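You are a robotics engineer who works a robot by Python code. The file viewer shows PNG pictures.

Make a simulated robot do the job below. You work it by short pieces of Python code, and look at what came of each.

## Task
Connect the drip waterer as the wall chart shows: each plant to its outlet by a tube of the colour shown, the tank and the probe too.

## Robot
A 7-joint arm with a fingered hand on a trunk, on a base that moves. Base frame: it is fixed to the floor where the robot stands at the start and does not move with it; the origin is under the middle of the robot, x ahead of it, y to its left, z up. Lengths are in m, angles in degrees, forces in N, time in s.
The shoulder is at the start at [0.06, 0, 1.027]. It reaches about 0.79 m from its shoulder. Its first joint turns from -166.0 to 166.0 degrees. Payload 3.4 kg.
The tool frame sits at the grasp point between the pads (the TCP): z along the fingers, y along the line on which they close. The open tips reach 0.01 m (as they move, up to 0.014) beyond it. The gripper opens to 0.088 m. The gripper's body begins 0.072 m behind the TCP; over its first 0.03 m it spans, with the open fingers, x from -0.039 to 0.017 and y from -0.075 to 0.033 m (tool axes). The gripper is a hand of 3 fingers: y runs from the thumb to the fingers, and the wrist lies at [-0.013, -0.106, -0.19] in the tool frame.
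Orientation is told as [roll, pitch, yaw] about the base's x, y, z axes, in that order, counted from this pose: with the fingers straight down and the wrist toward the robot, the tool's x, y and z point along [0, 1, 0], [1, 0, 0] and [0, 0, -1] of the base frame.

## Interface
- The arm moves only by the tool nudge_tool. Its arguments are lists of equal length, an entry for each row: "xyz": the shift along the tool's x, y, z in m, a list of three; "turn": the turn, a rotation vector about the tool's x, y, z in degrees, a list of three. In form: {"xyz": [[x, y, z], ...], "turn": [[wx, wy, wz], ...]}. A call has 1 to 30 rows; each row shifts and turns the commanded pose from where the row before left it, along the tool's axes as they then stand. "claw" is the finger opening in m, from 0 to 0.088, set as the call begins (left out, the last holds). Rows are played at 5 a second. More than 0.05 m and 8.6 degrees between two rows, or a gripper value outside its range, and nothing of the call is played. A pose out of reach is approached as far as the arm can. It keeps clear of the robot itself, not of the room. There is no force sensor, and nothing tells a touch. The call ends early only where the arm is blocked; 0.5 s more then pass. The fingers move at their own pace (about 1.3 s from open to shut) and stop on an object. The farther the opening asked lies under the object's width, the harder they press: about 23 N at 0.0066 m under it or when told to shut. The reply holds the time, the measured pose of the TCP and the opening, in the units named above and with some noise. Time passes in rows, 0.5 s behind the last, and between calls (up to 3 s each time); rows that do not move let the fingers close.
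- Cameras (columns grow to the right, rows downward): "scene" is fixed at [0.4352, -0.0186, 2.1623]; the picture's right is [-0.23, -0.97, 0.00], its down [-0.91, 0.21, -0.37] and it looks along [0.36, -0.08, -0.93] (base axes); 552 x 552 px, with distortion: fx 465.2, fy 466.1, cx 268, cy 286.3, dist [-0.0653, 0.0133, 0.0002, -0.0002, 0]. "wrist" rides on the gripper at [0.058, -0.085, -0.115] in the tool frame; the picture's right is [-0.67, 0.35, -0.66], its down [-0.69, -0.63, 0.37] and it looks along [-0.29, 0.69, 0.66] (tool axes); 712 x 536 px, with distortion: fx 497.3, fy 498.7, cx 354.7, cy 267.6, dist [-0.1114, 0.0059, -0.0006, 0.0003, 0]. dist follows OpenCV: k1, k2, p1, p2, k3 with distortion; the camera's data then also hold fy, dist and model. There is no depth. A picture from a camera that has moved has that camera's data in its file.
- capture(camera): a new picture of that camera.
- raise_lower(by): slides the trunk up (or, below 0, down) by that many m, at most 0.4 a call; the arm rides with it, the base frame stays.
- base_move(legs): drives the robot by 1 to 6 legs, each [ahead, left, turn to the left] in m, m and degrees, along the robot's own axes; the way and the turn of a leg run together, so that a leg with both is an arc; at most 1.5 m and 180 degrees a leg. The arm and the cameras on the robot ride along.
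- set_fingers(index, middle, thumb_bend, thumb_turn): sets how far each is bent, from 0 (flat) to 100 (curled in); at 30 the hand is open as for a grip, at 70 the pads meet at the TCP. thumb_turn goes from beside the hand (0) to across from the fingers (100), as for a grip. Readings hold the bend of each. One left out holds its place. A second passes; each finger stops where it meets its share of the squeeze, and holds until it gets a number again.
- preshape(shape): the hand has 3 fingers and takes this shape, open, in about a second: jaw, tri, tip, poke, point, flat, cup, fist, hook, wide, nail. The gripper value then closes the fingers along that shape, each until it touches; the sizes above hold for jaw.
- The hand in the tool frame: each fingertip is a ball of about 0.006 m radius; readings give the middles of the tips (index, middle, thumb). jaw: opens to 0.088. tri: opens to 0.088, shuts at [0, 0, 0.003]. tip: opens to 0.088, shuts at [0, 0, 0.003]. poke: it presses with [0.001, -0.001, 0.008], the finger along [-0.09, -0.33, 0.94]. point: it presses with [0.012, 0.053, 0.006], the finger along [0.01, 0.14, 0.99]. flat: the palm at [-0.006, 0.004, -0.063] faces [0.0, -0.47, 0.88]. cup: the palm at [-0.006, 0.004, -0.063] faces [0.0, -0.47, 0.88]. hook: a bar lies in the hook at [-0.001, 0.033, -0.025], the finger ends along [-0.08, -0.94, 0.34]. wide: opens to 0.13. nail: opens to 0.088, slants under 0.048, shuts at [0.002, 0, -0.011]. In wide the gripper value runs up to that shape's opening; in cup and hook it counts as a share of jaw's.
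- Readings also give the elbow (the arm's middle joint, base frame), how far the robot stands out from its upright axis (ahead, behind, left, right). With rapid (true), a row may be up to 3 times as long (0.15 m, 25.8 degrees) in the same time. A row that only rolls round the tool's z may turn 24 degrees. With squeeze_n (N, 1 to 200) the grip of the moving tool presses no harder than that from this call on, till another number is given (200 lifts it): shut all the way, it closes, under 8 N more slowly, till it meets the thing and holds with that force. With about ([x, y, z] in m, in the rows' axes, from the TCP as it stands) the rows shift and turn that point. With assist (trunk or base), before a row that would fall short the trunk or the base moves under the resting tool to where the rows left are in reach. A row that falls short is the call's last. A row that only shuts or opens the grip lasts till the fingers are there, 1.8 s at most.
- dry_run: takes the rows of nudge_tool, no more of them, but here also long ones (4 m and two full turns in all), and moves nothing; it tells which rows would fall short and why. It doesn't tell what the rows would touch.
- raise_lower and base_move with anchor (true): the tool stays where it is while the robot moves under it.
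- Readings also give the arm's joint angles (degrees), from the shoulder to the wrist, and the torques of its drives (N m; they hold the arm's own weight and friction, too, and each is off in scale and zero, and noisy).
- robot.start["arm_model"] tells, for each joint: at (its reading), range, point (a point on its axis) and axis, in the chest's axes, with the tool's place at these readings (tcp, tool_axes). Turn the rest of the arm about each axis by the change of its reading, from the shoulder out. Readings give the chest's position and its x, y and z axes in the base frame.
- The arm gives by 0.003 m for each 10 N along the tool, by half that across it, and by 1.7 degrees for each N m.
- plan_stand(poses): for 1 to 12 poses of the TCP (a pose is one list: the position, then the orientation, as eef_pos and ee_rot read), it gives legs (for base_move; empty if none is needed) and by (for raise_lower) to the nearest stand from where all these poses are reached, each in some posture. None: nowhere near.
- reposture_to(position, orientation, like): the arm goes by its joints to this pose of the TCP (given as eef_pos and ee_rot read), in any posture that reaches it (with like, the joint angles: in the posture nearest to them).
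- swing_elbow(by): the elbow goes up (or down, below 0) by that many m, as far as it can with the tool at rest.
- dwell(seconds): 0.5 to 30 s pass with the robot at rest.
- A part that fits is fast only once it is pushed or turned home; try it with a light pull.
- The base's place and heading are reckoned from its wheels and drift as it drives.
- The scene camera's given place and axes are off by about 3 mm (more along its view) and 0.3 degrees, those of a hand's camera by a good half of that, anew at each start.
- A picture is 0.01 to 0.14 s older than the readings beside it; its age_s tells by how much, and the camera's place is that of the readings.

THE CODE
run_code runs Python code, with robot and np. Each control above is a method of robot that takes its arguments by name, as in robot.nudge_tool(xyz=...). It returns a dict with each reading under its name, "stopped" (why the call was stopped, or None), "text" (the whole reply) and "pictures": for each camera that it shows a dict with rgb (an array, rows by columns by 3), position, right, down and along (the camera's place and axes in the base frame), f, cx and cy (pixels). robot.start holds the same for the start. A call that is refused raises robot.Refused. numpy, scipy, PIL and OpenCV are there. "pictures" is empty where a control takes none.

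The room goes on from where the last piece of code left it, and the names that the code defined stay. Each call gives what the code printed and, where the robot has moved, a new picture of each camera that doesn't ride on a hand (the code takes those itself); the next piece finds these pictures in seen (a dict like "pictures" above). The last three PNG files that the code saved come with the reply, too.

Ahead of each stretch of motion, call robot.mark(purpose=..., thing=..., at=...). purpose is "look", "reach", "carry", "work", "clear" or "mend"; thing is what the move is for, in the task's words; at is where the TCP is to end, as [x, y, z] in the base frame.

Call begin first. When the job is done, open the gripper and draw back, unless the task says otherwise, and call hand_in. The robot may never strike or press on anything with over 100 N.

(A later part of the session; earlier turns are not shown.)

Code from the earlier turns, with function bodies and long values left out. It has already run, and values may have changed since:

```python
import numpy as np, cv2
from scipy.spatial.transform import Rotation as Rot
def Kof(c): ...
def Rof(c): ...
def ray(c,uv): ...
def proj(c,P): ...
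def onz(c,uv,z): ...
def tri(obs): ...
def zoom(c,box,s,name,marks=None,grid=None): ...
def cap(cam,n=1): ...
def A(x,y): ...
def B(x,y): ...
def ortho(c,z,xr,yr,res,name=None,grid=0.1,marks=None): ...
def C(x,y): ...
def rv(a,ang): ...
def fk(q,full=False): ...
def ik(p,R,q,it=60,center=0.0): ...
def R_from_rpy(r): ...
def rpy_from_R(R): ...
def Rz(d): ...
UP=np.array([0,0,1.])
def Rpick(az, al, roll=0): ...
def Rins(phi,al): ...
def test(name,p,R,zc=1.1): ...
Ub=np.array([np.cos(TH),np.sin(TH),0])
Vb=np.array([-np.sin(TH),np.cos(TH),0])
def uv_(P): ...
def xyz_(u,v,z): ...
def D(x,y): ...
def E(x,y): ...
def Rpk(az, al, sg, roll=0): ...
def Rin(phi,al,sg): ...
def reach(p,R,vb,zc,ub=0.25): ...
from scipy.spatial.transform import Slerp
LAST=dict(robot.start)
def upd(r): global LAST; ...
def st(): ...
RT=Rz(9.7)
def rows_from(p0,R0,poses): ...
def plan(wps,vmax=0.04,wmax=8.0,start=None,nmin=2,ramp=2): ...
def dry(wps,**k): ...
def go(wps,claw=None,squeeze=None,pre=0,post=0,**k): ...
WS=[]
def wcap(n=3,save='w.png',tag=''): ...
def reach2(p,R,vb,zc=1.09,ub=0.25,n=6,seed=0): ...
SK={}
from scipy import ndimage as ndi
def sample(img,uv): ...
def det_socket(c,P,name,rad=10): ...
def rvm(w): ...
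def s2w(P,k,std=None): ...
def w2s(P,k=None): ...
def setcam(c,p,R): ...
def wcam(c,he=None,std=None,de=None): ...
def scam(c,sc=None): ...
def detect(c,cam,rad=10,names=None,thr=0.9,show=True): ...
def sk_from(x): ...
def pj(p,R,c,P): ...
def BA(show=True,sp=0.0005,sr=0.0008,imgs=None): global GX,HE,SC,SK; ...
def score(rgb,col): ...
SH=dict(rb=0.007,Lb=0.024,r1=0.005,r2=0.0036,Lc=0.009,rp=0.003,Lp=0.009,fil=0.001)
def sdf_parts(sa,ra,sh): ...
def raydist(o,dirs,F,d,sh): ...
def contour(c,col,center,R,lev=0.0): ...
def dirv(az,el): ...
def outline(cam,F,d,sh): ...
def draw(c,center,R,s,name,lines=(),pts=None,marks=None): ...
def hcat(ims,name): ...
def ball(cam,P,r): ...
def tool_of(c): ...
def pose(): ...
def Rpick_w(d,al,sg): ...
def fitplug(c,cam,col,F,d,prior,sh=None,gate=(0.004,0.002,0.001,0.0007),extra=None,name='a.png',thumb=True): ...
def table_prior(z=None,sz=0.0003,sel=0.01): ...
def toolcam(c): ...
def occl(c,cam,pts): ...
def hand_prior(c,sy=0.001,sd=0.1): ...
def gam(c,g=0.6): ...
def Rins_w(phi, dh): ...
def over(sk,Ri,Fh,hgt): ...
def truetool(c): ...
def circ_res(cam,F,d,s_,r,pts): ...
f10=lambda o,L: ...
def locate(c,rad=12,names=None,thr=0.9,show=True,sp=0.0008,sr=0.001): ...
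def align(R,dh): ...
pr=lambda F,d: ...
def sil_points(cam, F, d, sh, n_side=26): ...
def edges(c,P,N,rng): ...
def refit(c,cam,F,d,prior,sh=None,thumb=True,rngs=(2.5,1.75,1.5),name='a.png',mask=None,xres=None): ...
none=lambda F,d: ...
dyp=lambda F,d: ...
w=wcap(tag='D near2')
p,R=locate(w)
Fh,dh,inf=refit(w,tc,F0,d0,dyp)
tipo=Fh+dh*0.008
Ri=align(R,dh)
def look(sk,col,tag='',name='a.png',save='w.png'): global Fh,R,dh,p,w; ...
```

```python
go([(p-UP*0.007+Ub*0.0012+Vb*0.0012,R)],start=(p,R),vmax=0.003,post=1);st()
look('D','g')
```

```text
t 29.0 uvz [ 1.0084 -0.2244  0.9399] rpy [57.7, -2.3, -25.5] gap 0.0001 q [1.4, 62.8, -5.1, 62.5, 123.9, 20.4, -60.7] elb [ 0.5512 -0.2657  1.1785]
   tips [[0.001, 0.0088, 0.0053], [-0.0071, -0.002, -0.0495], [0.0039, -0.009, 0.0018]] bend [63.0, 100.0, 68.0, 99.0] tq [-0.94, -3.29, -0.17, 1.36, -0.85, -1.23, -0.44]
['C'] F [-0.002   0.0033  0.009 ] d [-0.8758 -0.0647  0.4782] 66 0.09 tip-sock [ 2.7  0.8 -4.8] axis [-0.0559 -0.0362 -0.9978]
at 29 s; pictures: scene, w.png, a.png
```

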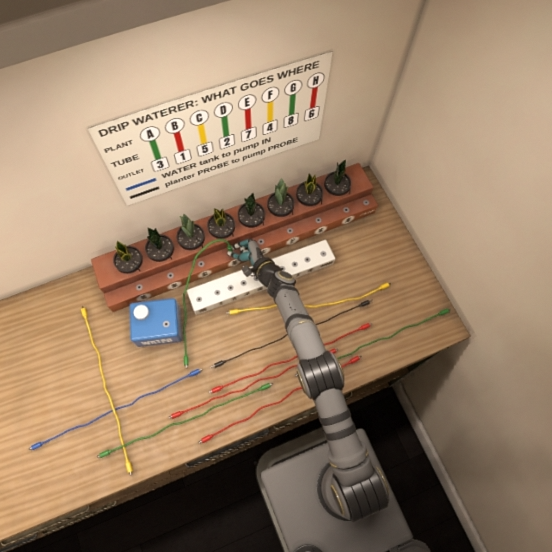

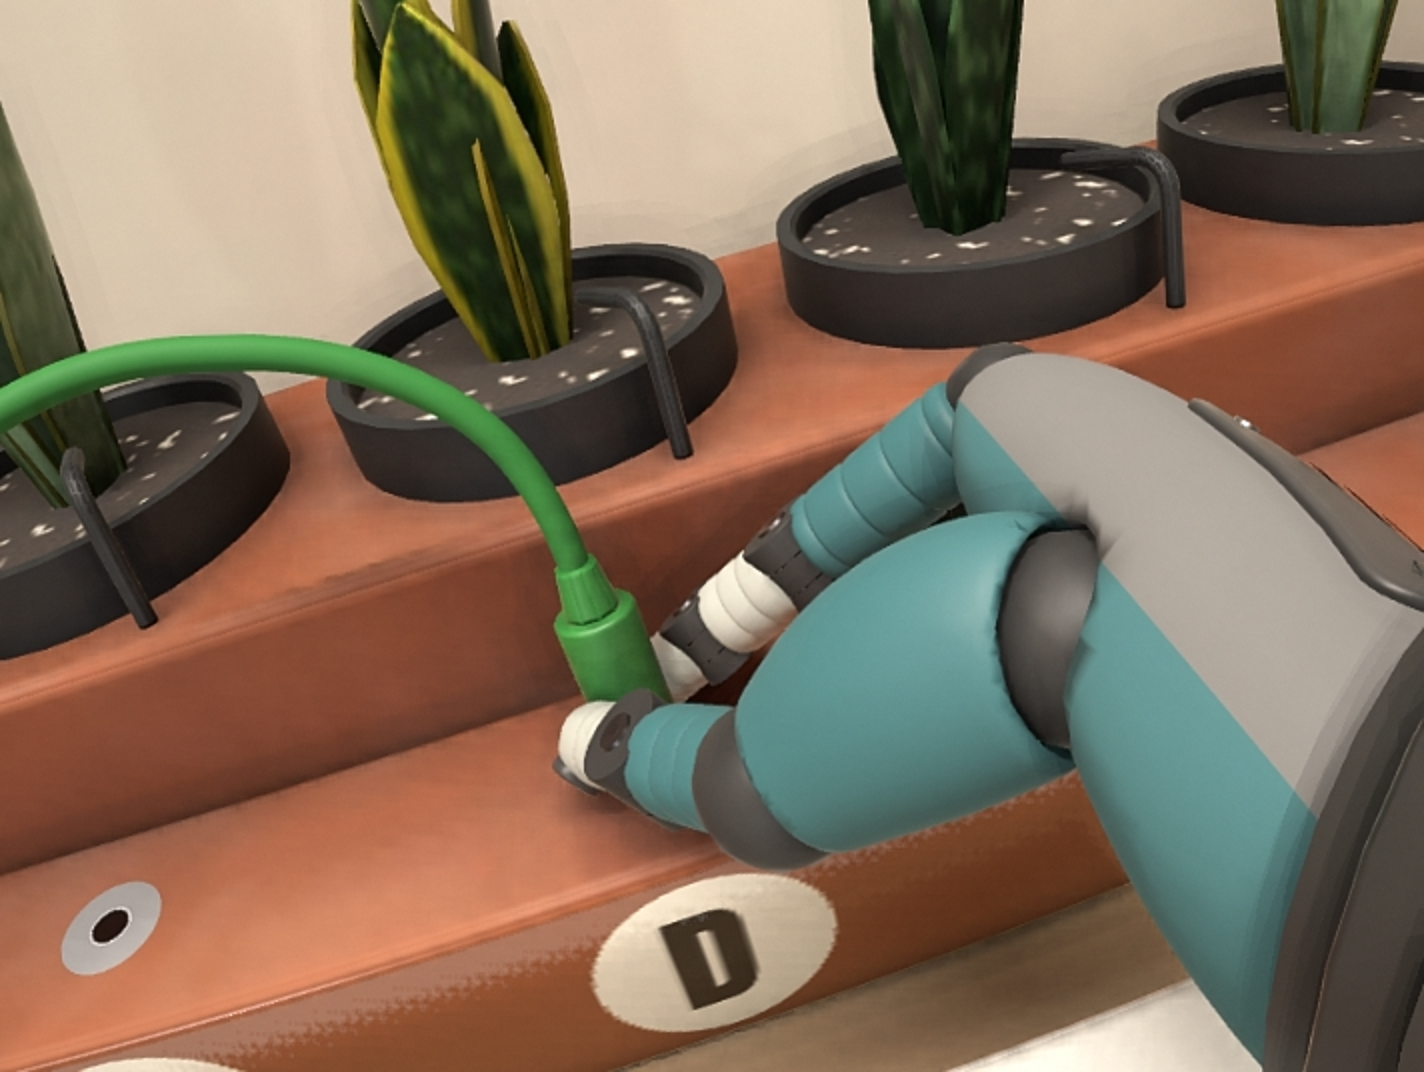

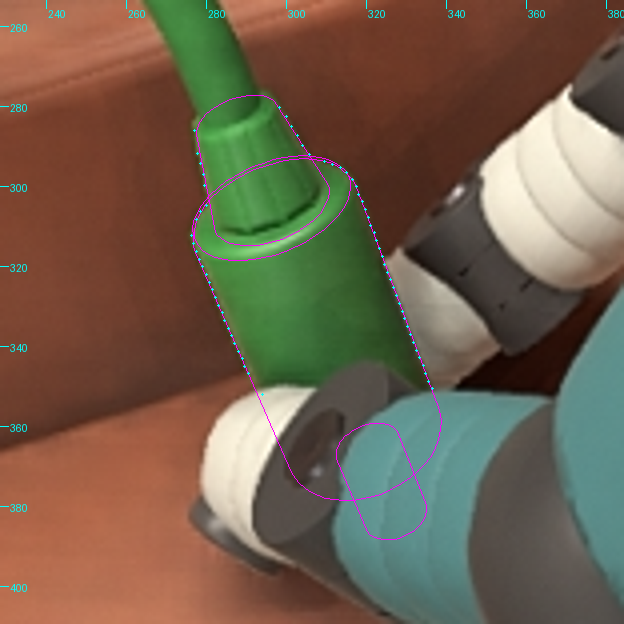

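```python
go([(p+UP*0.012-Ub*0.0036-Vb*0.0036,R)],start=(p,R),vmax=0.005,post=1);st()
look('D','g',name='a.png',save=None)
go([(p+UP*0.005,R)],start=(p,R),vmax=0.003,post=1);st()
look('D','g',name='b.png')
```

```text
t 30.8 uvz [ 1.0074 -0.2253  0.9414] rpy [57.4, -2.0, -25.4] gap 0.0 q [1.6, 61.2, -5.0, 64.3, 123.2, 20.4, -60.3] elb [ 0.5502 -0.2661  1.1817]
   tips [[-0.0005, 0.0088, 0.005], [-0.0071, -0.002, -0.0495], [0.0038, -0.0087, 0.003]] bend [63.0, 100.0, 68.0, 100.0] tq [1.14, -13.47, -1.0, -3.27, 0.0, 0.2, -0.11]
['C'] F [-0.0024  0.0033  0.0105] d [-0.8137 -0.0544  0.5788] 61 0.08 tip-sock [ 1.8  0.3 -3.7] axis [ 0.0103  0.0534 -0.9985]
t 32.5 uvz [ 1.0063 -0.2258  0.9469] rpy [57.3, -1.9, -25.6] gap 0.0 q [1.6, 60.4, -4.8, 64.7, 121.9, 20.0, -59.2] elb [ 0.5494 -0.2664  1.1858]
   tips [[-0.0005, 0.0088, 0.005], [-0.0071, -0.002, -0.0495], [0.0026, -0.0105, 0.0023]] bend [63.0, 100.0, 68.0, 100.0] tq [1.14, -14.38, -0.71, -4.93, 0.16, 0.47, 0.0]
['C'] F [-0.0038  0.0033  0.0111] d [-0.8751 -0.0586  0.4804] 62 0.09 tip-sock [ 0.3 -0.3  0.3] axis [-0.0625 -0.0422 -0.9972]
at 33 s; pictures: scene, a.png, w.png, b.png
```

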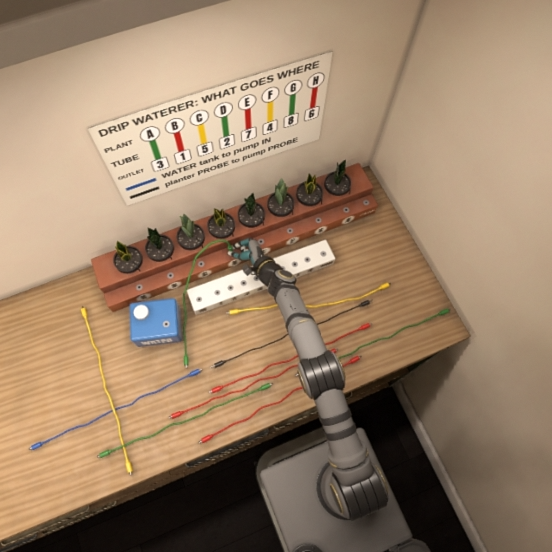

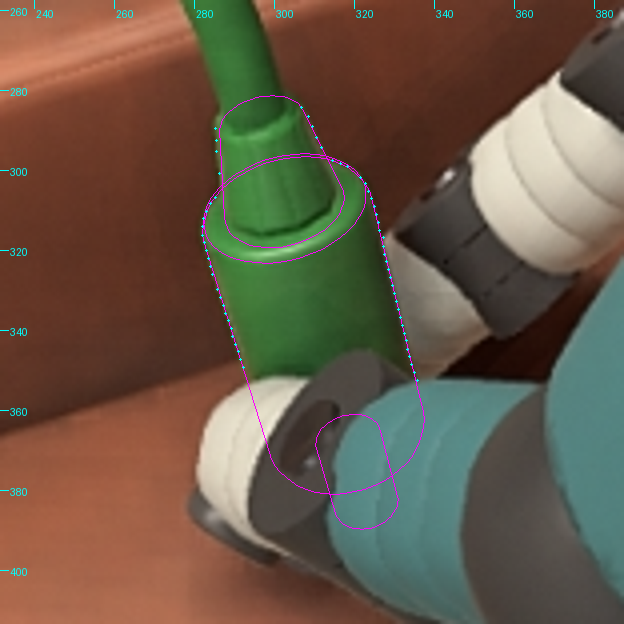

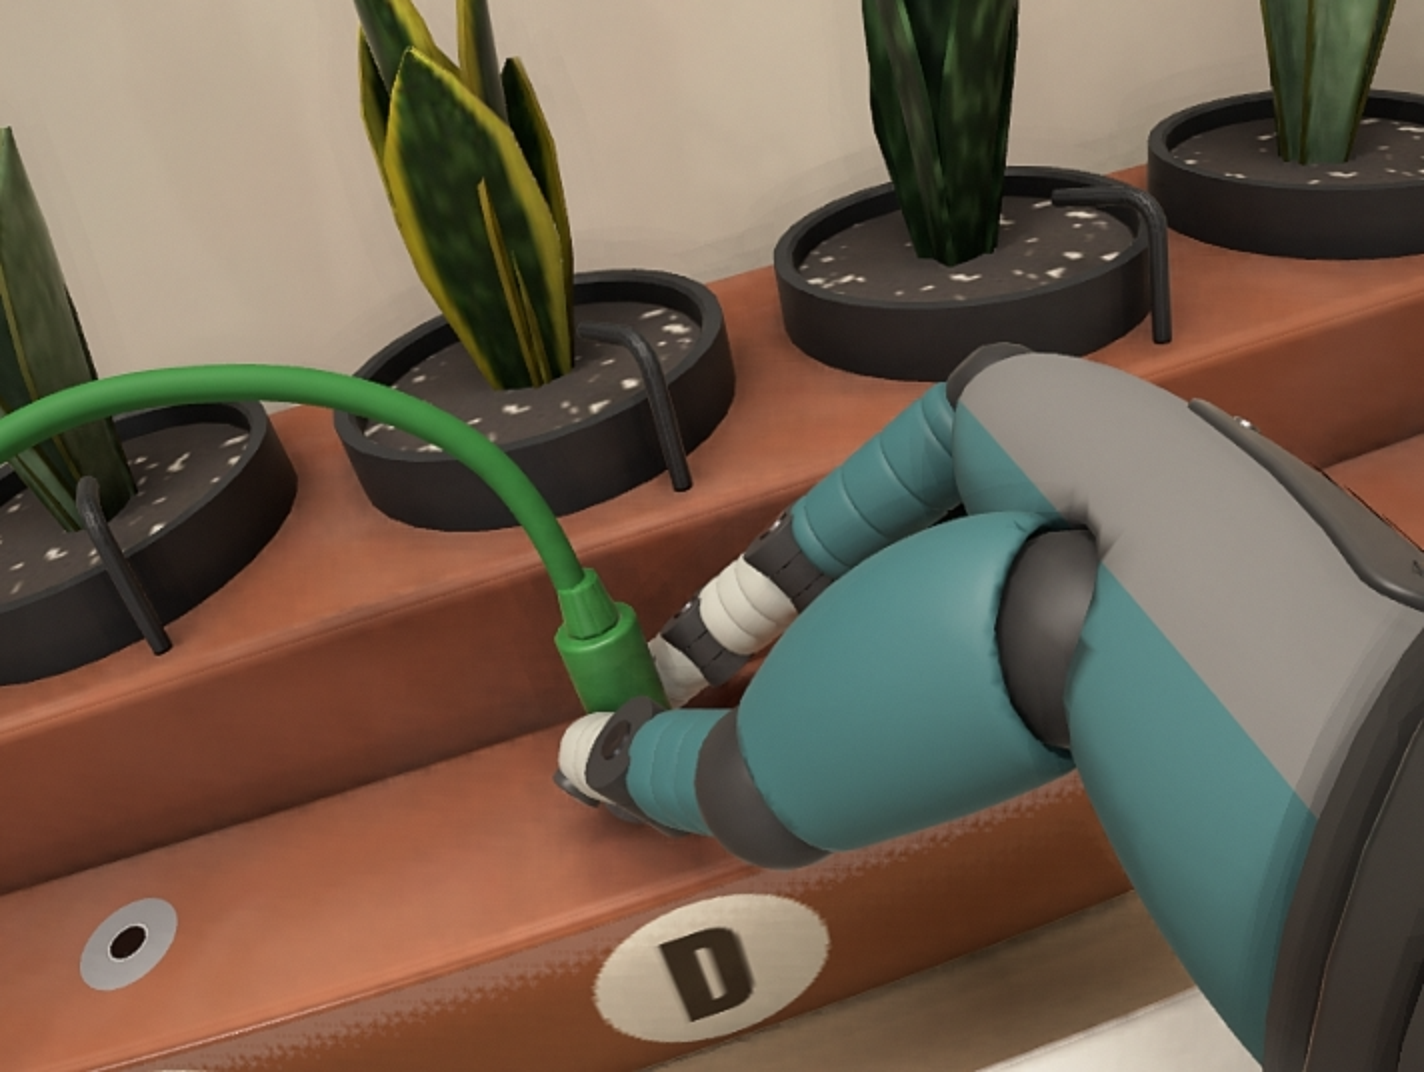

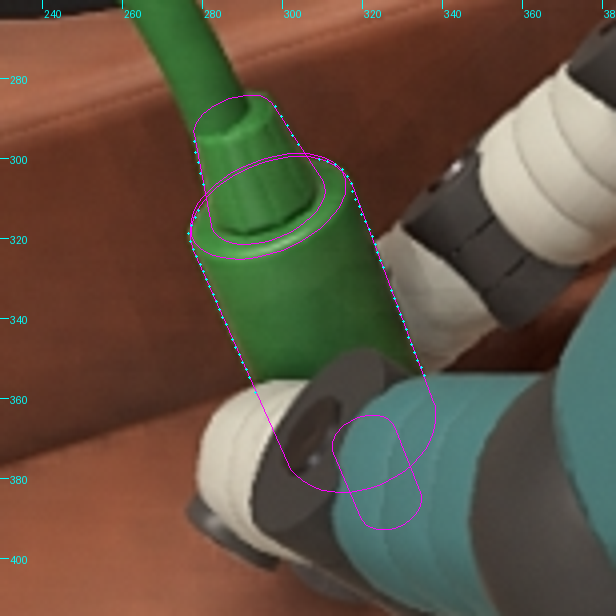

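```python
FEAT=dict(rim=(-0.0248,0.00595,1),base=(-0.025,0.00435,-1),top=(-0.0328,0.0027,1))
def ridge_pts(c,cam,F,d,key,rng=3.0,span=50):
    s_,r,sg=FEAT[key];Cc=F+d*s_;a=cam['position']-Cc;a-=d*(a@d);a/=np.linalg.norm(a);b=np.cross(d,a)
    ang=np.radians(np.linspace(-span,span,13));X=Cc+r*(np.outer(np.cos(ang),a)+np.outer(np.sin(ang),b));P=proj(cam,X)
    T=np.gradient(P,axis=0);T/=np.linalg.norm(T,axis=1)[:,None];N=np.c_[T[:,1],-T[:,0]]
    g=np.log(c['rgb'].astype(np.float32)+10).mean(2);o=np.arange(-rng-3,rng+3.01,0.25)
    pr=sum(sample(g,P[:,None]+N[:,None]*o[None,:,None]+T[:,None]*k) for k in(-0.8,0,0.8))/3
    rr=-sg*ndi.gaussian_filter1d(pr,3.5 if sg>0 else 2.5,axis=1,order=2,truncate=5)*16;rr[:,:12]=-9;rr[:,-12:]=-9
    m=rr.mean(0);i0=m.argmax();rr=rr-0.02*((o-o[i0])/1.0)**2;i=rr.argmax(1);b_=rr[np.arange(len(i)),i]
    ok=b_>0.015
    return (P+N*o[i][:,None])[ok]
def fitM(c,col,F,d,prior,name='a.png',feats=('rim','base','top'),its=3):
    tc=toolcam(c)
    F,d,_=fitplug(c,tc,col,F,d,lambda FF,dd:np.array([(FF[1]-dd[1]*0.02-(F[1]-d[1]*0.02))/0.0003,(dd[1]-d[1])/0.01]),name=None)
    for it in range(its):
        pts={k:ridge_pts(c,tc,F,d,k,3.5 if it==0 else 2) for k in feats}
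        def xres(FF,dd):
            r=np.concatenate([circ_res(tc,FF,dd,FEAT[k][0],FEAT[k][1],pts[k])*2.4e3/0.4 for k in pts if len(pts[k])])
            return 0.5*np.sign(r)*np.sqrt(2.25*np.log1p((r/1.5)**2))
        F,d,inf=refit(c,tc,F,d,prior,rngs=(2.0,) if it==0 else (1.5,),name=None,xres=xres)
    inf['fr']={k:(len(pts[k]),round(float(np.median(circ_res(tc,F,d,FEAT[k][0],FEAT[k][1],pts[k])))*1e3,2)) for k in pts if len(pts[k])}
    inf['im']=draw(c,proj(tc,F-d*0.018),42,6,name,outline(tc,F,d,SH),np.concatenate(list(pts.values())))
    return F,d,inf
ims=[];F_,d_=np.array([-0.006,0.003,0.012]),np.array([-0.78,-0.05,0.62])
for c in [c for c in WS if c.get('tag','').startswith('D')]:
    F_,d_,inf=fitM(c,'g',F_,d_/np.linalg.norm(d_),none,name=None);p,R=truetool(c);ims.append(inf['im'])
    ln=c['tips'][0]-c['tips'][2];mid=(c['tips'][0]+c['tips'][2])/2
    print(c['tag'],F_,d_,inf['med'],inf['fr'],'\n    tip-sock',np.round(uv_(p+R@(F_+d_*0.008)-SK['D'])*1e3,1),'axis',uv_(R@d_),'perp dy %.3f'%(-(ln[0]*d_[0]+ln[2]*d_[2])/ln[1]),'off',np.round((F_+d_*((mid-F_)@d_)-mid)*1e3,1),'s %.1f'%((mid-F_)@d_*1e3))
hcat(ims[:4],'a.png');hcat(ims[-4:],'b.png')
```

```text
D hover [-0.0063  0.0026  0.0128] [-0.8006 -0.0718  0.5949] 0.13 {'rim': (13, 0.1), 'base': (13, -0.45), 'top': (13, 0.02)} 
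    tip-sock [ 4.1 -1.3 22. ] axis [-0.0869 -0.0087 -0.9962] perp dy -0.083 off [1.4 3.5 2.3] s -10.5
D near [-0.0064  0.0033  0.0127] [-0.806  -0.0265  0.5914] 0.09 {'rim': (13, 0.09), 'base': (13, -0.37), 'top': (13, 0.07)} 
    tip-sock [3.3 0.3 0.7] axis [ 0.0179 -0.0255 -0.9995] perp dy -0.062 off [1.8 3.9 2.6] s -10.4
D in [-0.0044  0.003   0.0116] [-0.791  -0.0866  0.6056] 0.13 {'rim': (13, 0.08), 'base': (13, -0.45), 'top': (13, 0.07)} 
    tip-sock [3.4 0.5 0.4] axis [-0.013   0.0254 -0.9996] perp dy -0.175 off [1.8 3.8 2.9] s -9.0
D near2 [-0.0027  0.0048  0.0114] [-0.7677  0.0973  0.6333] 0.13 {'rim': (13, -0.0), 'base': (13, -0.08), 'top': (11, 0.05)} 
    tip-sock [ 3.7 -0.1  4.6] axis [ 0.1519 -0.0487 -0.9872] perp dy -0.013 off [2.8 4.5 2.7] s -7.4
D [-0.0027  0.0064  0.0127] [-0.7377  0.1178  0.6647] 0.19 {'rim': (2, 0.0), 'base': (13, 0.1)} 
    tip-sock [ 6.6  0.4 -0.8] axis [ 0.2172  0.045  -0.9751] perp dy -0.208 off [3.2 4.6 2.7] s -9.6
D [-0.0013  0.0064  0.0118] [-0.7099  0.0975  0.6975] 0.21 {'rim': (2, -0.05), 'base': (13, 0.16), 'top': (2, 0.02)} 
    tip-sock [ 6.  -0.4 -1.5] axis [ 0.2295  0.096  -0.9686] perp dy -0.226 off [2.8 4.9 2.2] s -8.2
D [-0.0026  0.0056  0.0117] [-0.7829  0.0788  0.6171] 0.1 {'base': (13, 0.08), 'top': (1, -0.66)} 
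    tip-sock [ 5.8  0.4 -2.8] axis [ 0.1514  0.0155 -0.9883] perp dy -0.138 off [2.5 5.1 2.5] s -8.5
D [-0.0008  0.0052  0.01  ] [-0.8258  0.0581  0.561 ] 0.14 {'base': (13, 0.11)} 
    tip-sock [ 6.4  1.1 -4.3] axis [ 0.1001 -0.0274 -0.9946] perp dy -0.245 off [2.2 4.9 2.7] s -6.7
D [-0.0005  0.0062  0.0114] [-0.7345  0.1226  0.6675] 0.11 {'rim': (4, 0.33), 'base': (13, 0.01)} 
    tip-sock [ 6.8  0.1 -2.3] axis [ 0.222   0.0477 -0.9739] perp dy -0.257 off [3.2 5.2 2.5] s -7.3
D [-0.002   0.0053  0.0119] [-0.8029  0.0921  0.589 ] 0.17 {'base': (13, 0.11), 'top': (1, 0.56)} 
    tip-sock [4.5 0.1 1.5] axis [ 0.1358 -0.0229 -0.9905] perp dy -0.211 off [3.3 5.4 3.6] s -7.9
at 33 s; pictures: none, as the robot has not moved
```

```python
DS=[c for c in WS if c.get('tag','').startswith('D')]
hcat([zoom(DS[1],(275,275,335,345),10,None,grid=10),zoom(DS[-2],(270,275,330,345),10,None,grid=10),zoom(DS[-1],(268,275,328,345),10,None,grid=10)],'a.png')
```

```text
at 33 s; pictures: a.png
```

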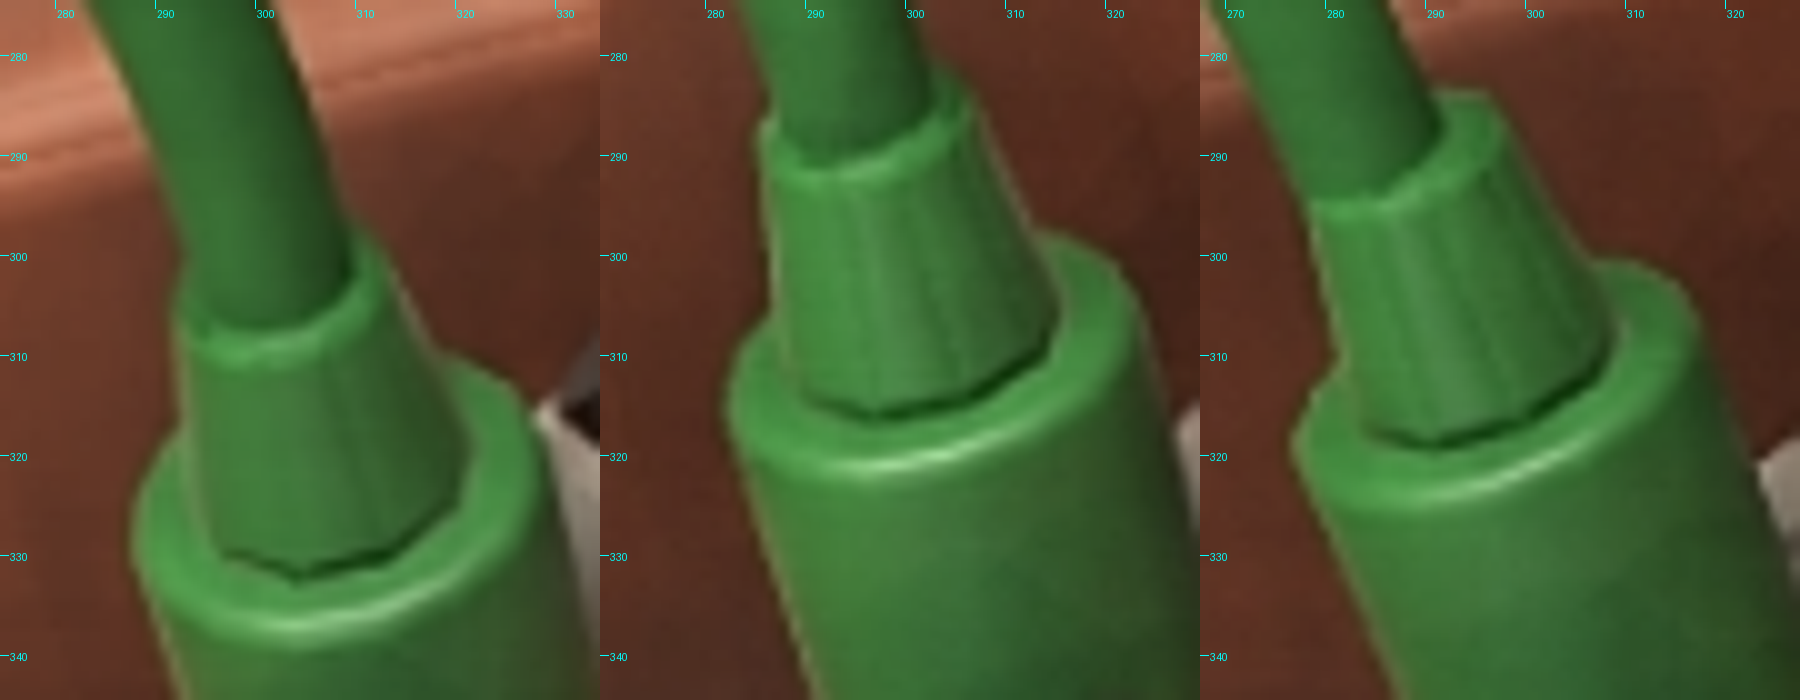

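```python
FEAT['base']=(-0.0253,0.0041,-1)
def perp_d(c,d):
    ln=c['tips'][0]-c['tips'][2];ln=ln/np.linalg.norm(ln);d=d-ln*(d@ln);return d/np.linalg.norm(d)
ims=[];F_,d_=np.array([-0.006,0.003,0.012]),np.array([-0.78,-0.05,0.62])
for c in DS:
    d0=perp_d(c,d_);F0=F_-d_*0.02+d0*0.02
    F_,d_,inf=fitM(c,'g',F0,d0,none,name=None);p,R=truetool(c);ims.append(inf['im'])
    ln=c['tips'][0]-c['tips'][2];mid=(c['tips'][0]+c['tips'][2])/2
    print(c['tag'],F_,d_,inf['med'],inf['fr'],'\n    tip-sock',np.round(uv_(p+R@(F_+d_*0.008)-SK['D'])*1e3,1),'axis',uv_(R@d_),'perp dy %.3f'%(-(ln[0]*d_[0]+ln[2]*d_[2])/ln[1]),'off',np.round((F_+d_*((mid-F_)@d_)-mid)*1e3,1),'s %.1f'%((mid-F_)@d_*1e3))
hcat(ims[-4:],'b.png')
```

```text
D hover [-0.0064  0.0026  0.0129] [-0.7977 -0.0742  0.5985] 0.1 {'rim': (13, -0.0), 'base': (13, 0.0), 'top': (13, -0.03)} 
    tip-sock [ 4.2 -1.1 21.9] axis [-0.0863 -0.0036 -0.9963] perp dy -0.083 off [1.4 3.5 2.3] s -10.6
D near [-0.0064  0.0028  0.0121] [-0.8101 -0.0318  0.5854] 0.12 {'rim': (13, -0.02), 'base': (13, -0.01), 'top': (13, 0.01)} 
    tip-sock [2.5 0.2 1.1] axis [ 0.0094 -0.0284 -0.9996] perp dy -0.062 off [1.5 3.4 2.2] s -10.1
D in [-0.0043  0.0027  0.0114] [-0.7898 -0.0906  0.6067] 0.14 {'rim': (13, -0.01), 'base': (13, 0.0), 'top': (13, -0.02)} 
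    tip-sock [3.  0.7 0.5] axis [-0.0153  0.0291 -0.9995] perp dy -0.175 off [1.8 3.5 2.8] s -8.9
D near2 [-0.0064  0.003   0.0122] [-0.8391 -0.0441  0.5423] 0.18 {'rim': (12, -0.33), 'base': (13, -0.0), 'top': (10, 0.26)} 
    tip-sock [ 0.1 -0.5  1. ] axis [-0.03   -0.0623 -0.9976] perp dy 0.005 off [1.7 3.8 2.9] s -9.9
D [-0.0051  0.0024  0.0109] [-0.8416 -0.1207  0.5264] 0.13 {'rim': (13, 0.01), 'base': (13, 0.0), 'top': (13, -0.02)} 
    tip-sock [-0.6  0.3 -2.2] axis [-0.0766  0.0411 -0.9962] perp dy -0.186 off [1.2 2.8 2.6] s -8.9
D [-0.0038  0.0025  0.0107] [-0.8112 -0.1555  0.5637] 0.16 {'rim': (13, 0.01), 'base': (13, 0.01), 'top': (13, -0.1)} 
    tip-sock [-0.8 -0.1 -3.3] axis [-0.0731  0.1047 -0.9918] perp dy -0.215 off [0.9 3.1 2.2] s -8.0
D [-0.0046  0.0023  0.0099] [-0.8698 -0.1238  0.4776] 0.12 {'rim': (13, 0.01), 'base': (13, -0.01), 'top': (13, -0.02)} 
    tip-sock [-0.4  0.  -3.7] axis [-0.1088 -0.0018 -0.9941] perp dy -0.123 off [0.7 3.5 2.1] s -7.9
D [-0.0024  0.0018  0.0078] [-0.8986 -0.1423  0.4151] 0.13 {'rim': (13, 0.12), 'base': (13, -0.01), 'top': (13, -0.17)} 
    tip-sock [-0.1  0.6 -4.5] axis [-0.1575 -0.045  -0.9865] perp dy -0.228 off [0.4 2.7 1.8] s -5.9
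D [-0.0031  0.0021  0.0097] [-0.8422 -0.127   0.524 ] 0.14 {'rim': (13, 0.02), 'base': (13, 0.01), 'top': (13, 0.01)} 
    tip-sock [-0.6  0.1 -3.8] axis [-0.0846  0.0451 -0.9954] perp dy -0.267 off [0.9 2.9 2.2] s -6.7
D [-0.0042  0.0024  0.0104] [-0.8907 -0.1087  0.4415] 0.08 {'rim': (13, 0.01), 'base': (13, 0.01), 'top': (13, 0.02)} 
    tip-sock [-1.3 -0.5  0.4] axis [-0.1274 -0.0467 -0.9908] perp dy -0.205 off [1.3 4.  3.6] s -7.3
at 33 s; pictures: none, as the robot has not moved
```

```python
def look(sk,col,tag='',name='a.png',save='w.png'):
    global Fh,dh,p,R,w
    w=wcap(n=1,tag=tag or sk,save=save);p,R=locate(w,show=False)
    best=None
    for ddy in (0,-0.07,0.07):
        d0=dh+np.array([0,ddy,0]);d0/=np.linalg.norm(d0)
        F_,d_,inf=fitM(w,col,Fh-dh*0.02+d0*0.02,d0,none,name=None)
        q=sum(abs(v[1])+0.02*(13-v[0]) for v in inf['fr'].values())+0.3*(3-len(inf['fr']))+inf['med']
        if best is None or q<best[0]: best=(q,F_,d_,inf)
        if q<0.3: break
    q,Fh,dh,inf=best
    if name: inf['im'].save(name)
    mid=(w['tips'][0]+w['tips'][2])/2
    print(list(w['obs']),'F',Fh,'d',dh,'q %.2f'%q,'s %.1f'%((mid-Fh)@dh*1e3),'off',np.round((Fh+dh*((mid-Fh)@dh)-mid)*1e3,1),'\n   tip-sock',np.round(uv_(p+R@(Fh+dh*0.008)-SK[sk])*1e3,1),'tilt',np.round(np.degrees(uv_(R@dh)[:2]),1),'tq2 %.1f'%LAST['joint torques'][1])
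Fh,dh=F_,d_;p,R=truetool(WS[-1]);tipo=Fh+dh*0.008
dd=dh+np.array([0,-0.035,0]);dd/=np.linalg.norm(dd);Ri=align(R,dd)
S_=SK['D']-Ub*0.0003
go([(S_+UP*0.0005-Ri@tipo,Ri),(S_-UP*0.0075-Ri@tipo,Ri)],start=(p,R),vmax=0.003,wmax=5);st()
look('D','g')
```

```text
t 37.7 uvz [ 1.0045 -0.2264  0.9398] rpy [64.2, -8.6, -26.0] gap 0.0 q [-1.4, 63.6, -10.2, 68.0, 146.7, 33.2, -79.1] elb [ 0.552  -0.2585  1.173 ]
   tips [[-0.0005, 0.0088, 0.005], [-0.0071, -0.002, -0.0495], [0.0089, -0.0073, 0.0017]] bend [63.0, 100.0, 69.0, 97.0] tq [0.45, -10.95, -0.69, -3.09, -0.28, 0.1, -0.16]
['C'] F [-0.0031  0.003   0.0067] d [-0.8806 -0.116   0.4595] q 1.02 s -7.7 off [-0.5  3.2 -0.2] 
   tip-sock [-2.4 -3.  -2.7] tilt [2.5 0.2] tq2 -10.9
at 38 s; pictures: scene, w.png, a.png
```

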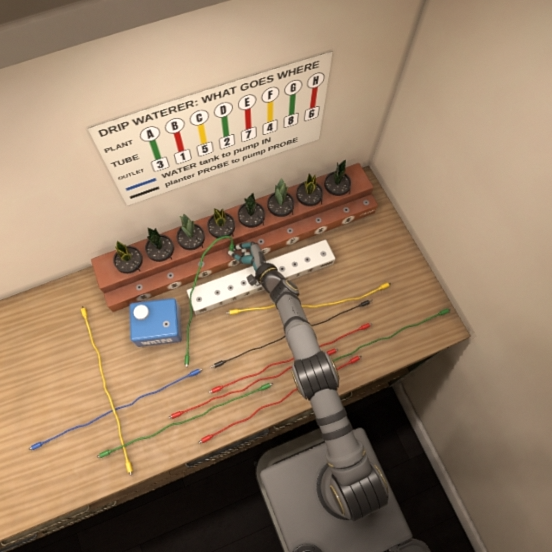

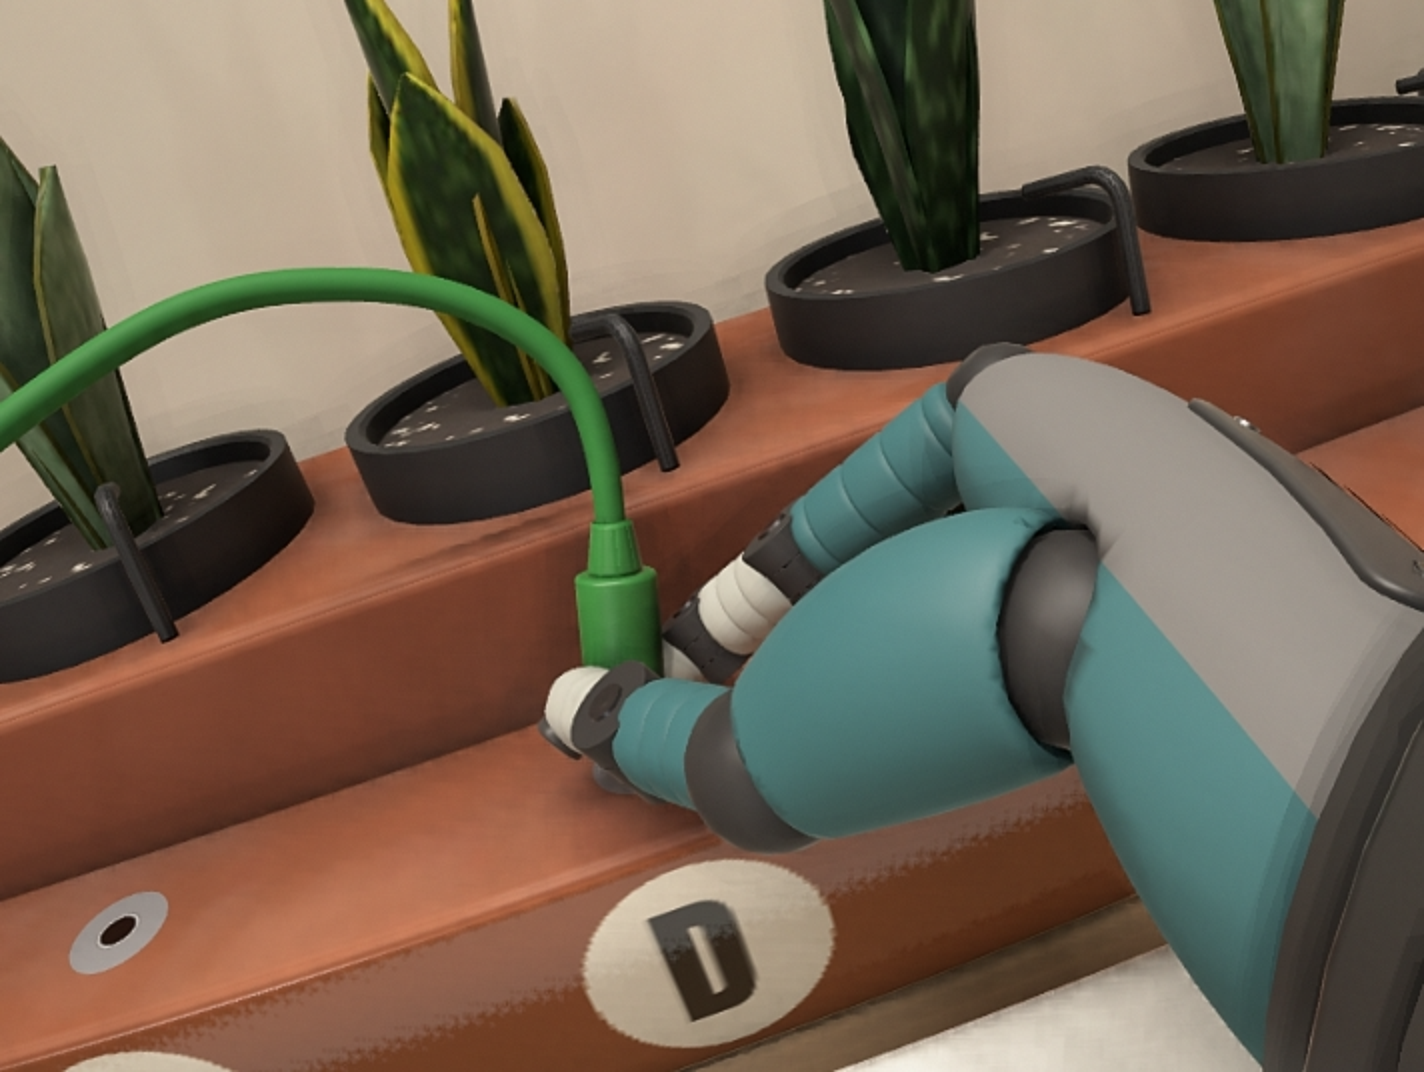

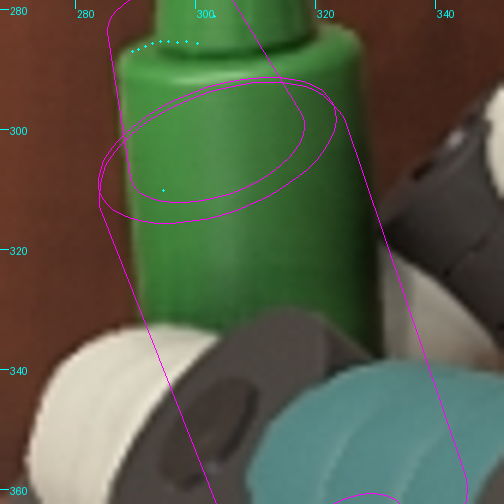

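```python
w=WS[-1];tc=toolcam(w)
def init_from(c,rear,other,psi,dist=0.142):
    tc=toolcam(c);v=ray(tc,np.array(rear,float));v2=ray(tc,np.array(other,float));e=v2-v*(v2@v);e/=np.linalg.norm(e)
    d=v*np.cos(np.radians(psi))+e*np.sin(np.radians(psi));return tc['position']+v*dist+d*0.025,d
F0,d0=init_from(w,(308,286),(310,330),78,0.150)
F_,d_,inf=refit(w,tc,F0,d0,none,rngs=(4,3,2,1.5),name=None);print(F_,d_,inf['med'])
F_,d_,inf=fitM(w,'g',F_,d_,none,name=None);p,R=truetool(w);mid=(w['tips'][0]+w['tips'][2])/2
print(F_,d_,inf['med'],inf['fr'],'tip-sock',np.round(uv_(p+R@(F_+d_*0.008)-SK['D'])*1e3,1),'axis',uv_(R@d_),'s',(mid-F_)@d_,'off',F_+d_*((mid-F_)@d_)-mid)
draw(w,(315,335),85,6,'a.png',outline(tc,F_,d_,SH))
S=cap('scene',4);zoom(S,(190,210,300,310),10,'b.png')
```

```text
[0.0005 0.0029 0.0094] [-0.7608 -0.5306  0.3736] 0.14
[0.0003 0.0041 0.0105] [-0.7756 -0.4452  0.4475] 0.15 {'rim': (13, 0.01), 'base': (13, 0.02), 'top': (13, -0.01)} tip-sock [-0.9  2.2 -0.8] axis [-0.2121  0.231  -0.9496] s -0.004731915545647559 off [-0.0003  0.0055  0.005 ]
at 38 s; pictures: a.png, b.png
```

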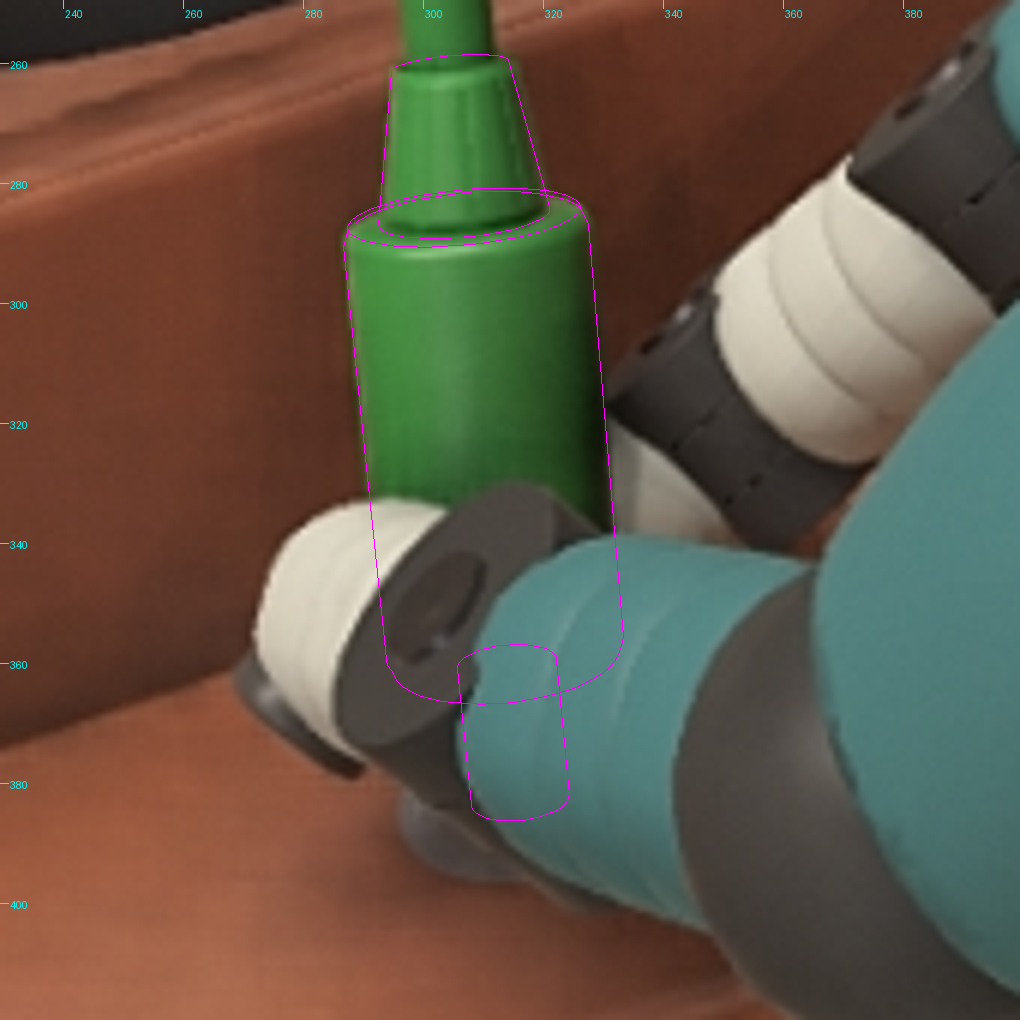

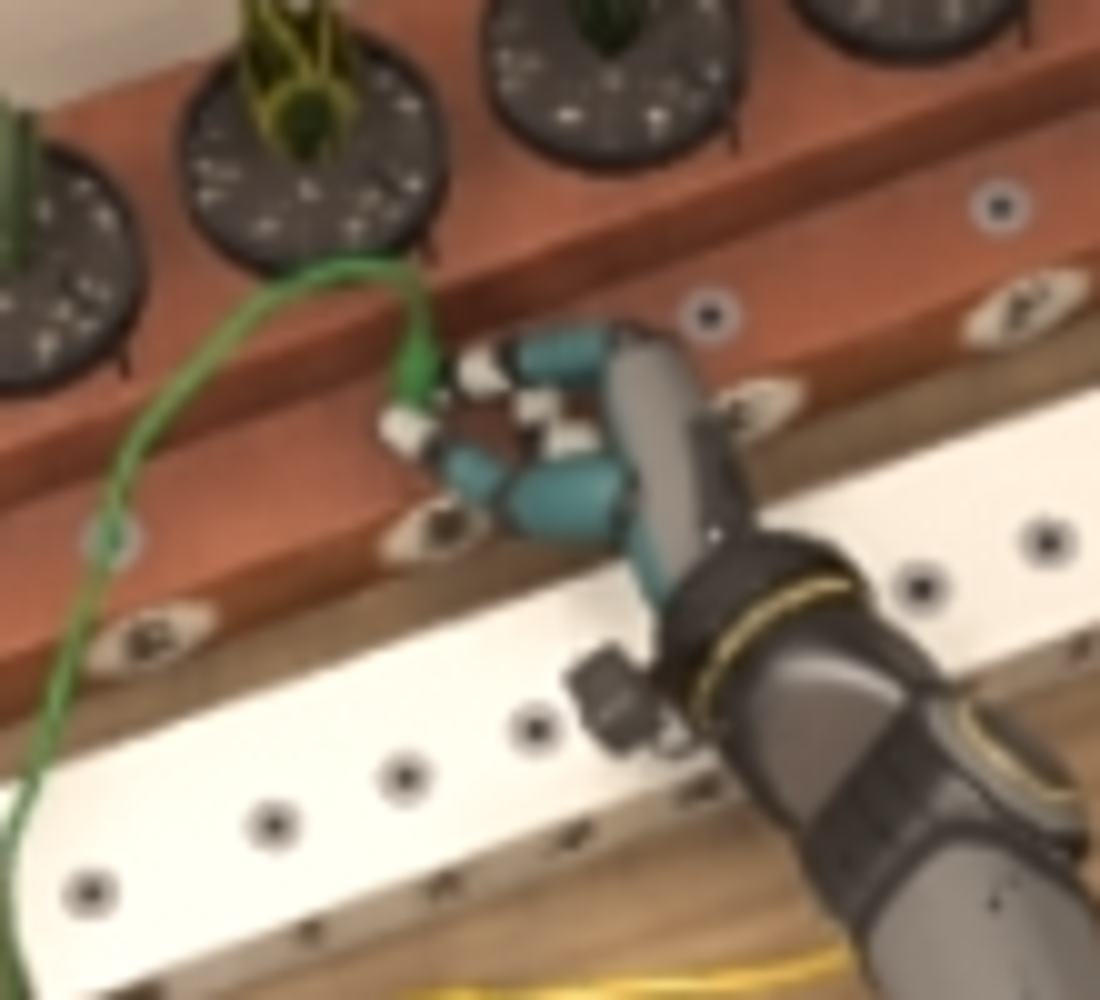

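```python
Fh,dh=F_,d_
robot.mark(purpose='mend',thing='green tube: lay down to grip anew',at=list(xyz_(0.825,-0.44,0.89)))
def Rlay(c,dh,az):
    ln=c['tips'][0]-c['tips'][2];ln=ln-dh*(ln@dh);ln/=np.linalg.norm(ln)
    dW=RT@dirv(np.radians(az),0);sg=-1 if dh[0]<0 else 1
    yW=np.cross(dW,UP)*sg
    return np.c_[dW,yW,np.cross(dW,yW)]@np.c_[dh,ln,np.cross(dh,ln)].T
Rl=Rlay(WS[-1],dh,-80);print(rpy_from_R(Rl),Rl[:,2])
p,R=pose();Rm=Slerp([0,1],Rot.from_matrix([R,Rl]))
wps=[(p+UP*0.03,R),(xyz_(0.94,-0.29,1.0),Rm(0.25).as_matrix()),(xyz_(0.85,-0.40,0.97),Rm(0.85).as_matrix()),(xyz_(0.825,-0.44,0.915),Rl)]
r=dry(wps,vmax=0.03)
if 'every row' in r['text']:
    go(wps,vmax=0.03,squeeze=11);st();w=wcap(n=1,tag='lay')
```

```text
[-27.4868   5.0087  46.2463] [ 0.2798 -0.3751 -0.8837]
18 rows: every row is in reach
fingertips at the last pose, as now bent (base frame): [[0.895, -0.288, 0.91], [0.877, -0.279, 0.962], [0.877, -0.291, 0.91]]
t 42.6 uvz [ 0.8254 -0.4357  0.9144] rpy [-27.1, 5.6, 46.3] gap 0.0 q [2.9, 38.9, -25.5, 94.9, 76.0, 29.3, -128.4] elb [ 0.4937 -0.2794  1.2706]
   tips [[0.0009, 0.007, 0.0035], [-0.0073, -0.0026, -0.0477], [0.0058, -0.009, 0.003]] bend [65.0, 100.0, 69.0, 99.0] tq [1.47, -10.91, -1.93, -3.99, 0.21, -0.1, -0.06]
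at 43 s; pictures: scene, w.png
```

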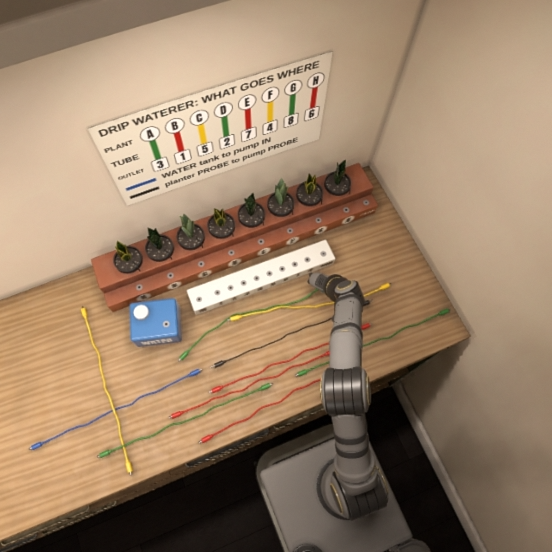

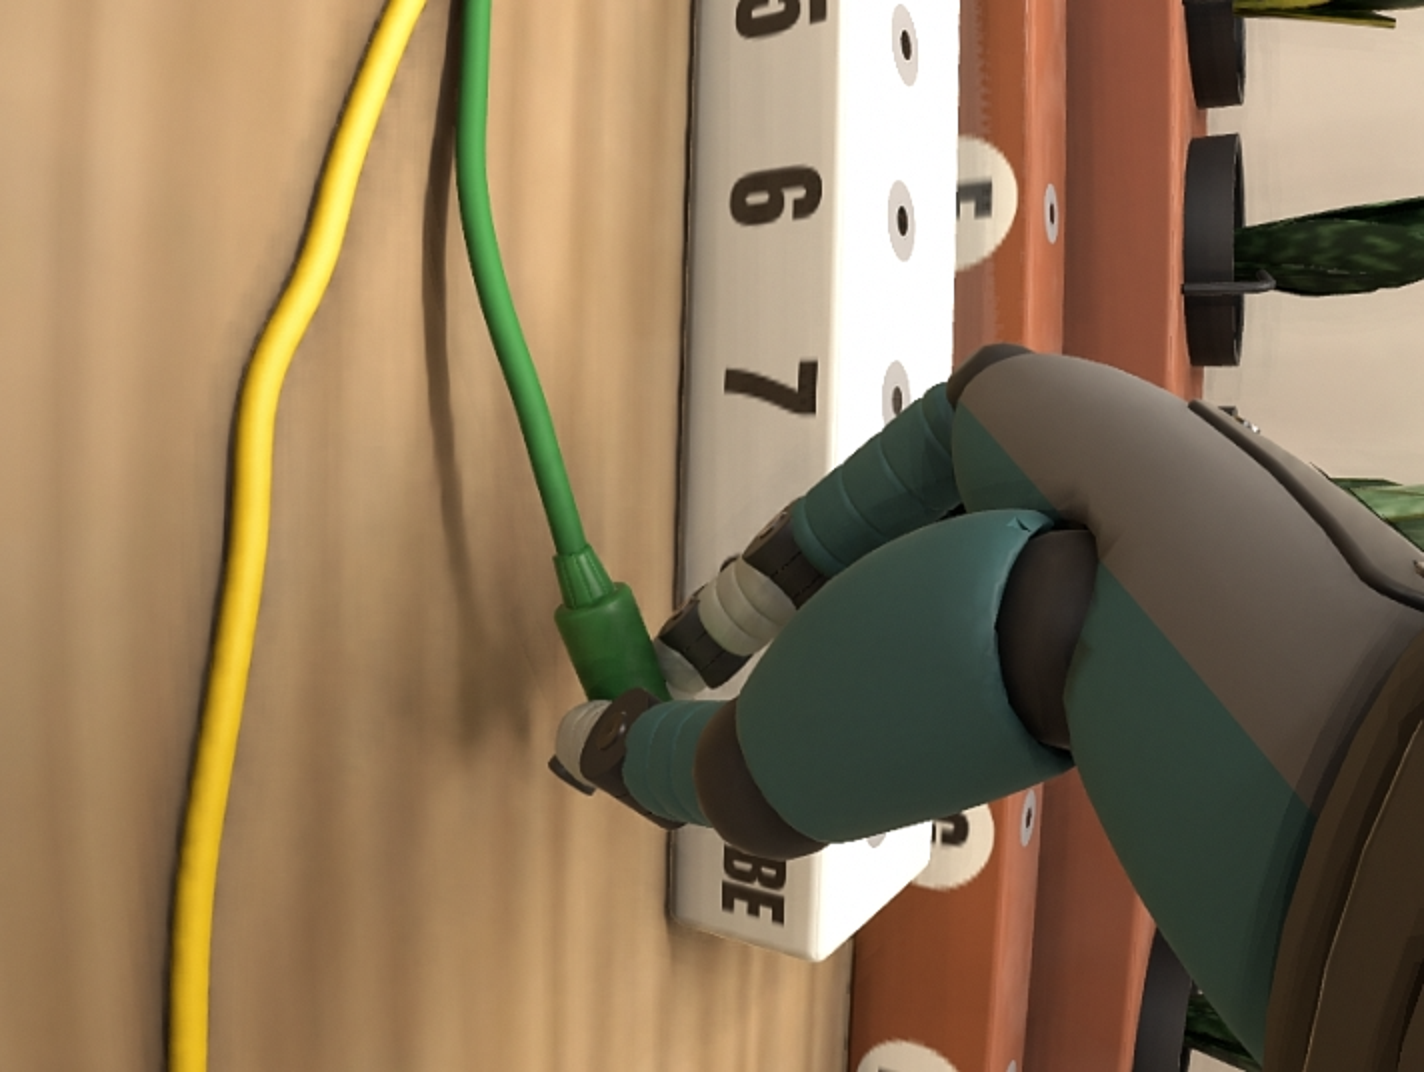

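```python
w=WS[-1];p,R=locate(w)
go([(p+UP*(0.8915-p[2]),R)],start=(p,R),vmax=0.012);st()
robot.mark(purpose='clear',thing='green tube',at=list(p+UP*0.04))
go([(pose()[0]+UP*0.035,None)],claw=0.03,squeeze=15,pre=2,vmax=0.02)
w=wcap(n=1,tag='laid');locate(w);BA(3,sp=0.0008,sr=0.001)
S=scam(cap('scene',4))
def orthob(c,z,ur,vr,res,name=None,grid=0.05,marks=None):
    d=setcam(c,RT.T@c['position'],RT.T@Rof(c));return ortho(d,z,ur,vr,res,name,grid,None if marks is None else [uv_(m) for m in marks])
orthob(S,0.884,(0.5,1.1),(-0.8,0.55),0.0008,'a.png')
```

```text
E [-2.4 -2.1] 0.96 138 ok | F [ 4.4 -1.9] 0.72 36  | G [-2.2 -2.6] 0.96 127 ok | 5 [-3.  -2.6] 0.99 169 ok | 6 [-3.1 -3.3] 0.99 169 ok | 7 [-3.2 -4.2] 0.46 84  | 8 [11.1 -0.4] 0.19 0  | pr [  7.8 -13.2] 0.41 1  | 
de [ 0.39 -1.36  1.26 -0.07 -0.58 -0.12] res [ 0.  -0.1  0.   0.  -0.  -0.1  0.   0.3]
t 47.0 uvz [ 0.8254 -0.4378  0.8915] rpy [-27.1, 5.6, 46.2] gap 0.0 q [5.0, 41.6, -22.9, 94.4, 80.0, 27.8, -133.1] elb [ 0.4994 -0.2909  1.2581]
   tips [[0.0013, 0.0079, 0.0042], [-0.0073, -0.0026, -0.0477], [0.0034, -0.0088, 0.0033]] bend [65.0, 100.0, 69.0, 99.0] tq [1.74, -10.82, -1.58, -4.12, 0.3, 0.02, -0.04]
E [ 0.3 -1. ] 0.97 127 ok | F [11.  -1.4] 0.44 26  | G [-5.   2.1] 0.46 0  | 5 [ 0.2 -1.8] 0.99 163 ok | 6 [ 0.1 -1.3] 0.99 132 ok | 7 [-0.1 -1.1] 0.98 124 ok | 8 [  8.3 -12.1] 0.44 13  | pr [-2.1  0.6] 0.38 0  | 
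de [ 0.69 -0.3  -0.31 -0.35 -0.04 -0.07] res [-0.  -0.  -0.1  0.2 -0.  -0.1  0.1 -0. ]
GX [0.9846 0.2276 0.9292 0.1725 0.0939 0.0691 0.923  0.013  0.9192 0.1544 0.04   0.0552 0.052  0.8501 0.1643 0.955 ] 
sd [ 1.4687  0.9092  0.7627  1.7299  0.1433  0.3002  1.317   0.6943  0.7787  1.8107  0.0692  0.4049  0.2111  7.0481  3.1647 20.    ]
HE [ 1.3147  0.3289 -1.6424  1.8217  0.6622 -0.8977] sd [0.498  0.5738 1.3679 1.1875 1.1529 1.0583]
SC [-2.4789  0.1516 -2.7326 -3.5415  4.1273  2.0052]
{0: array([-5.0809,  1.8775,  0.0655, -0.0402, -0.0732,  1.2407]), 1: array([0., 0., 0., 0., 0., 0.])}
scene rms 0.05
D 1 rms 0.01 [-0.28  0.18 -0.1   0.01  0.06  0.09]
lay 4 rms 0.11 [-0.11 -0.89  1.07  0.08 -0.34  0.06]
laid 4 rms 0.07 [ 0.27  0.25 -0.56 -0.31  0.07  0.05]
at 51 s; pictures: scene, w.png, a.png
```

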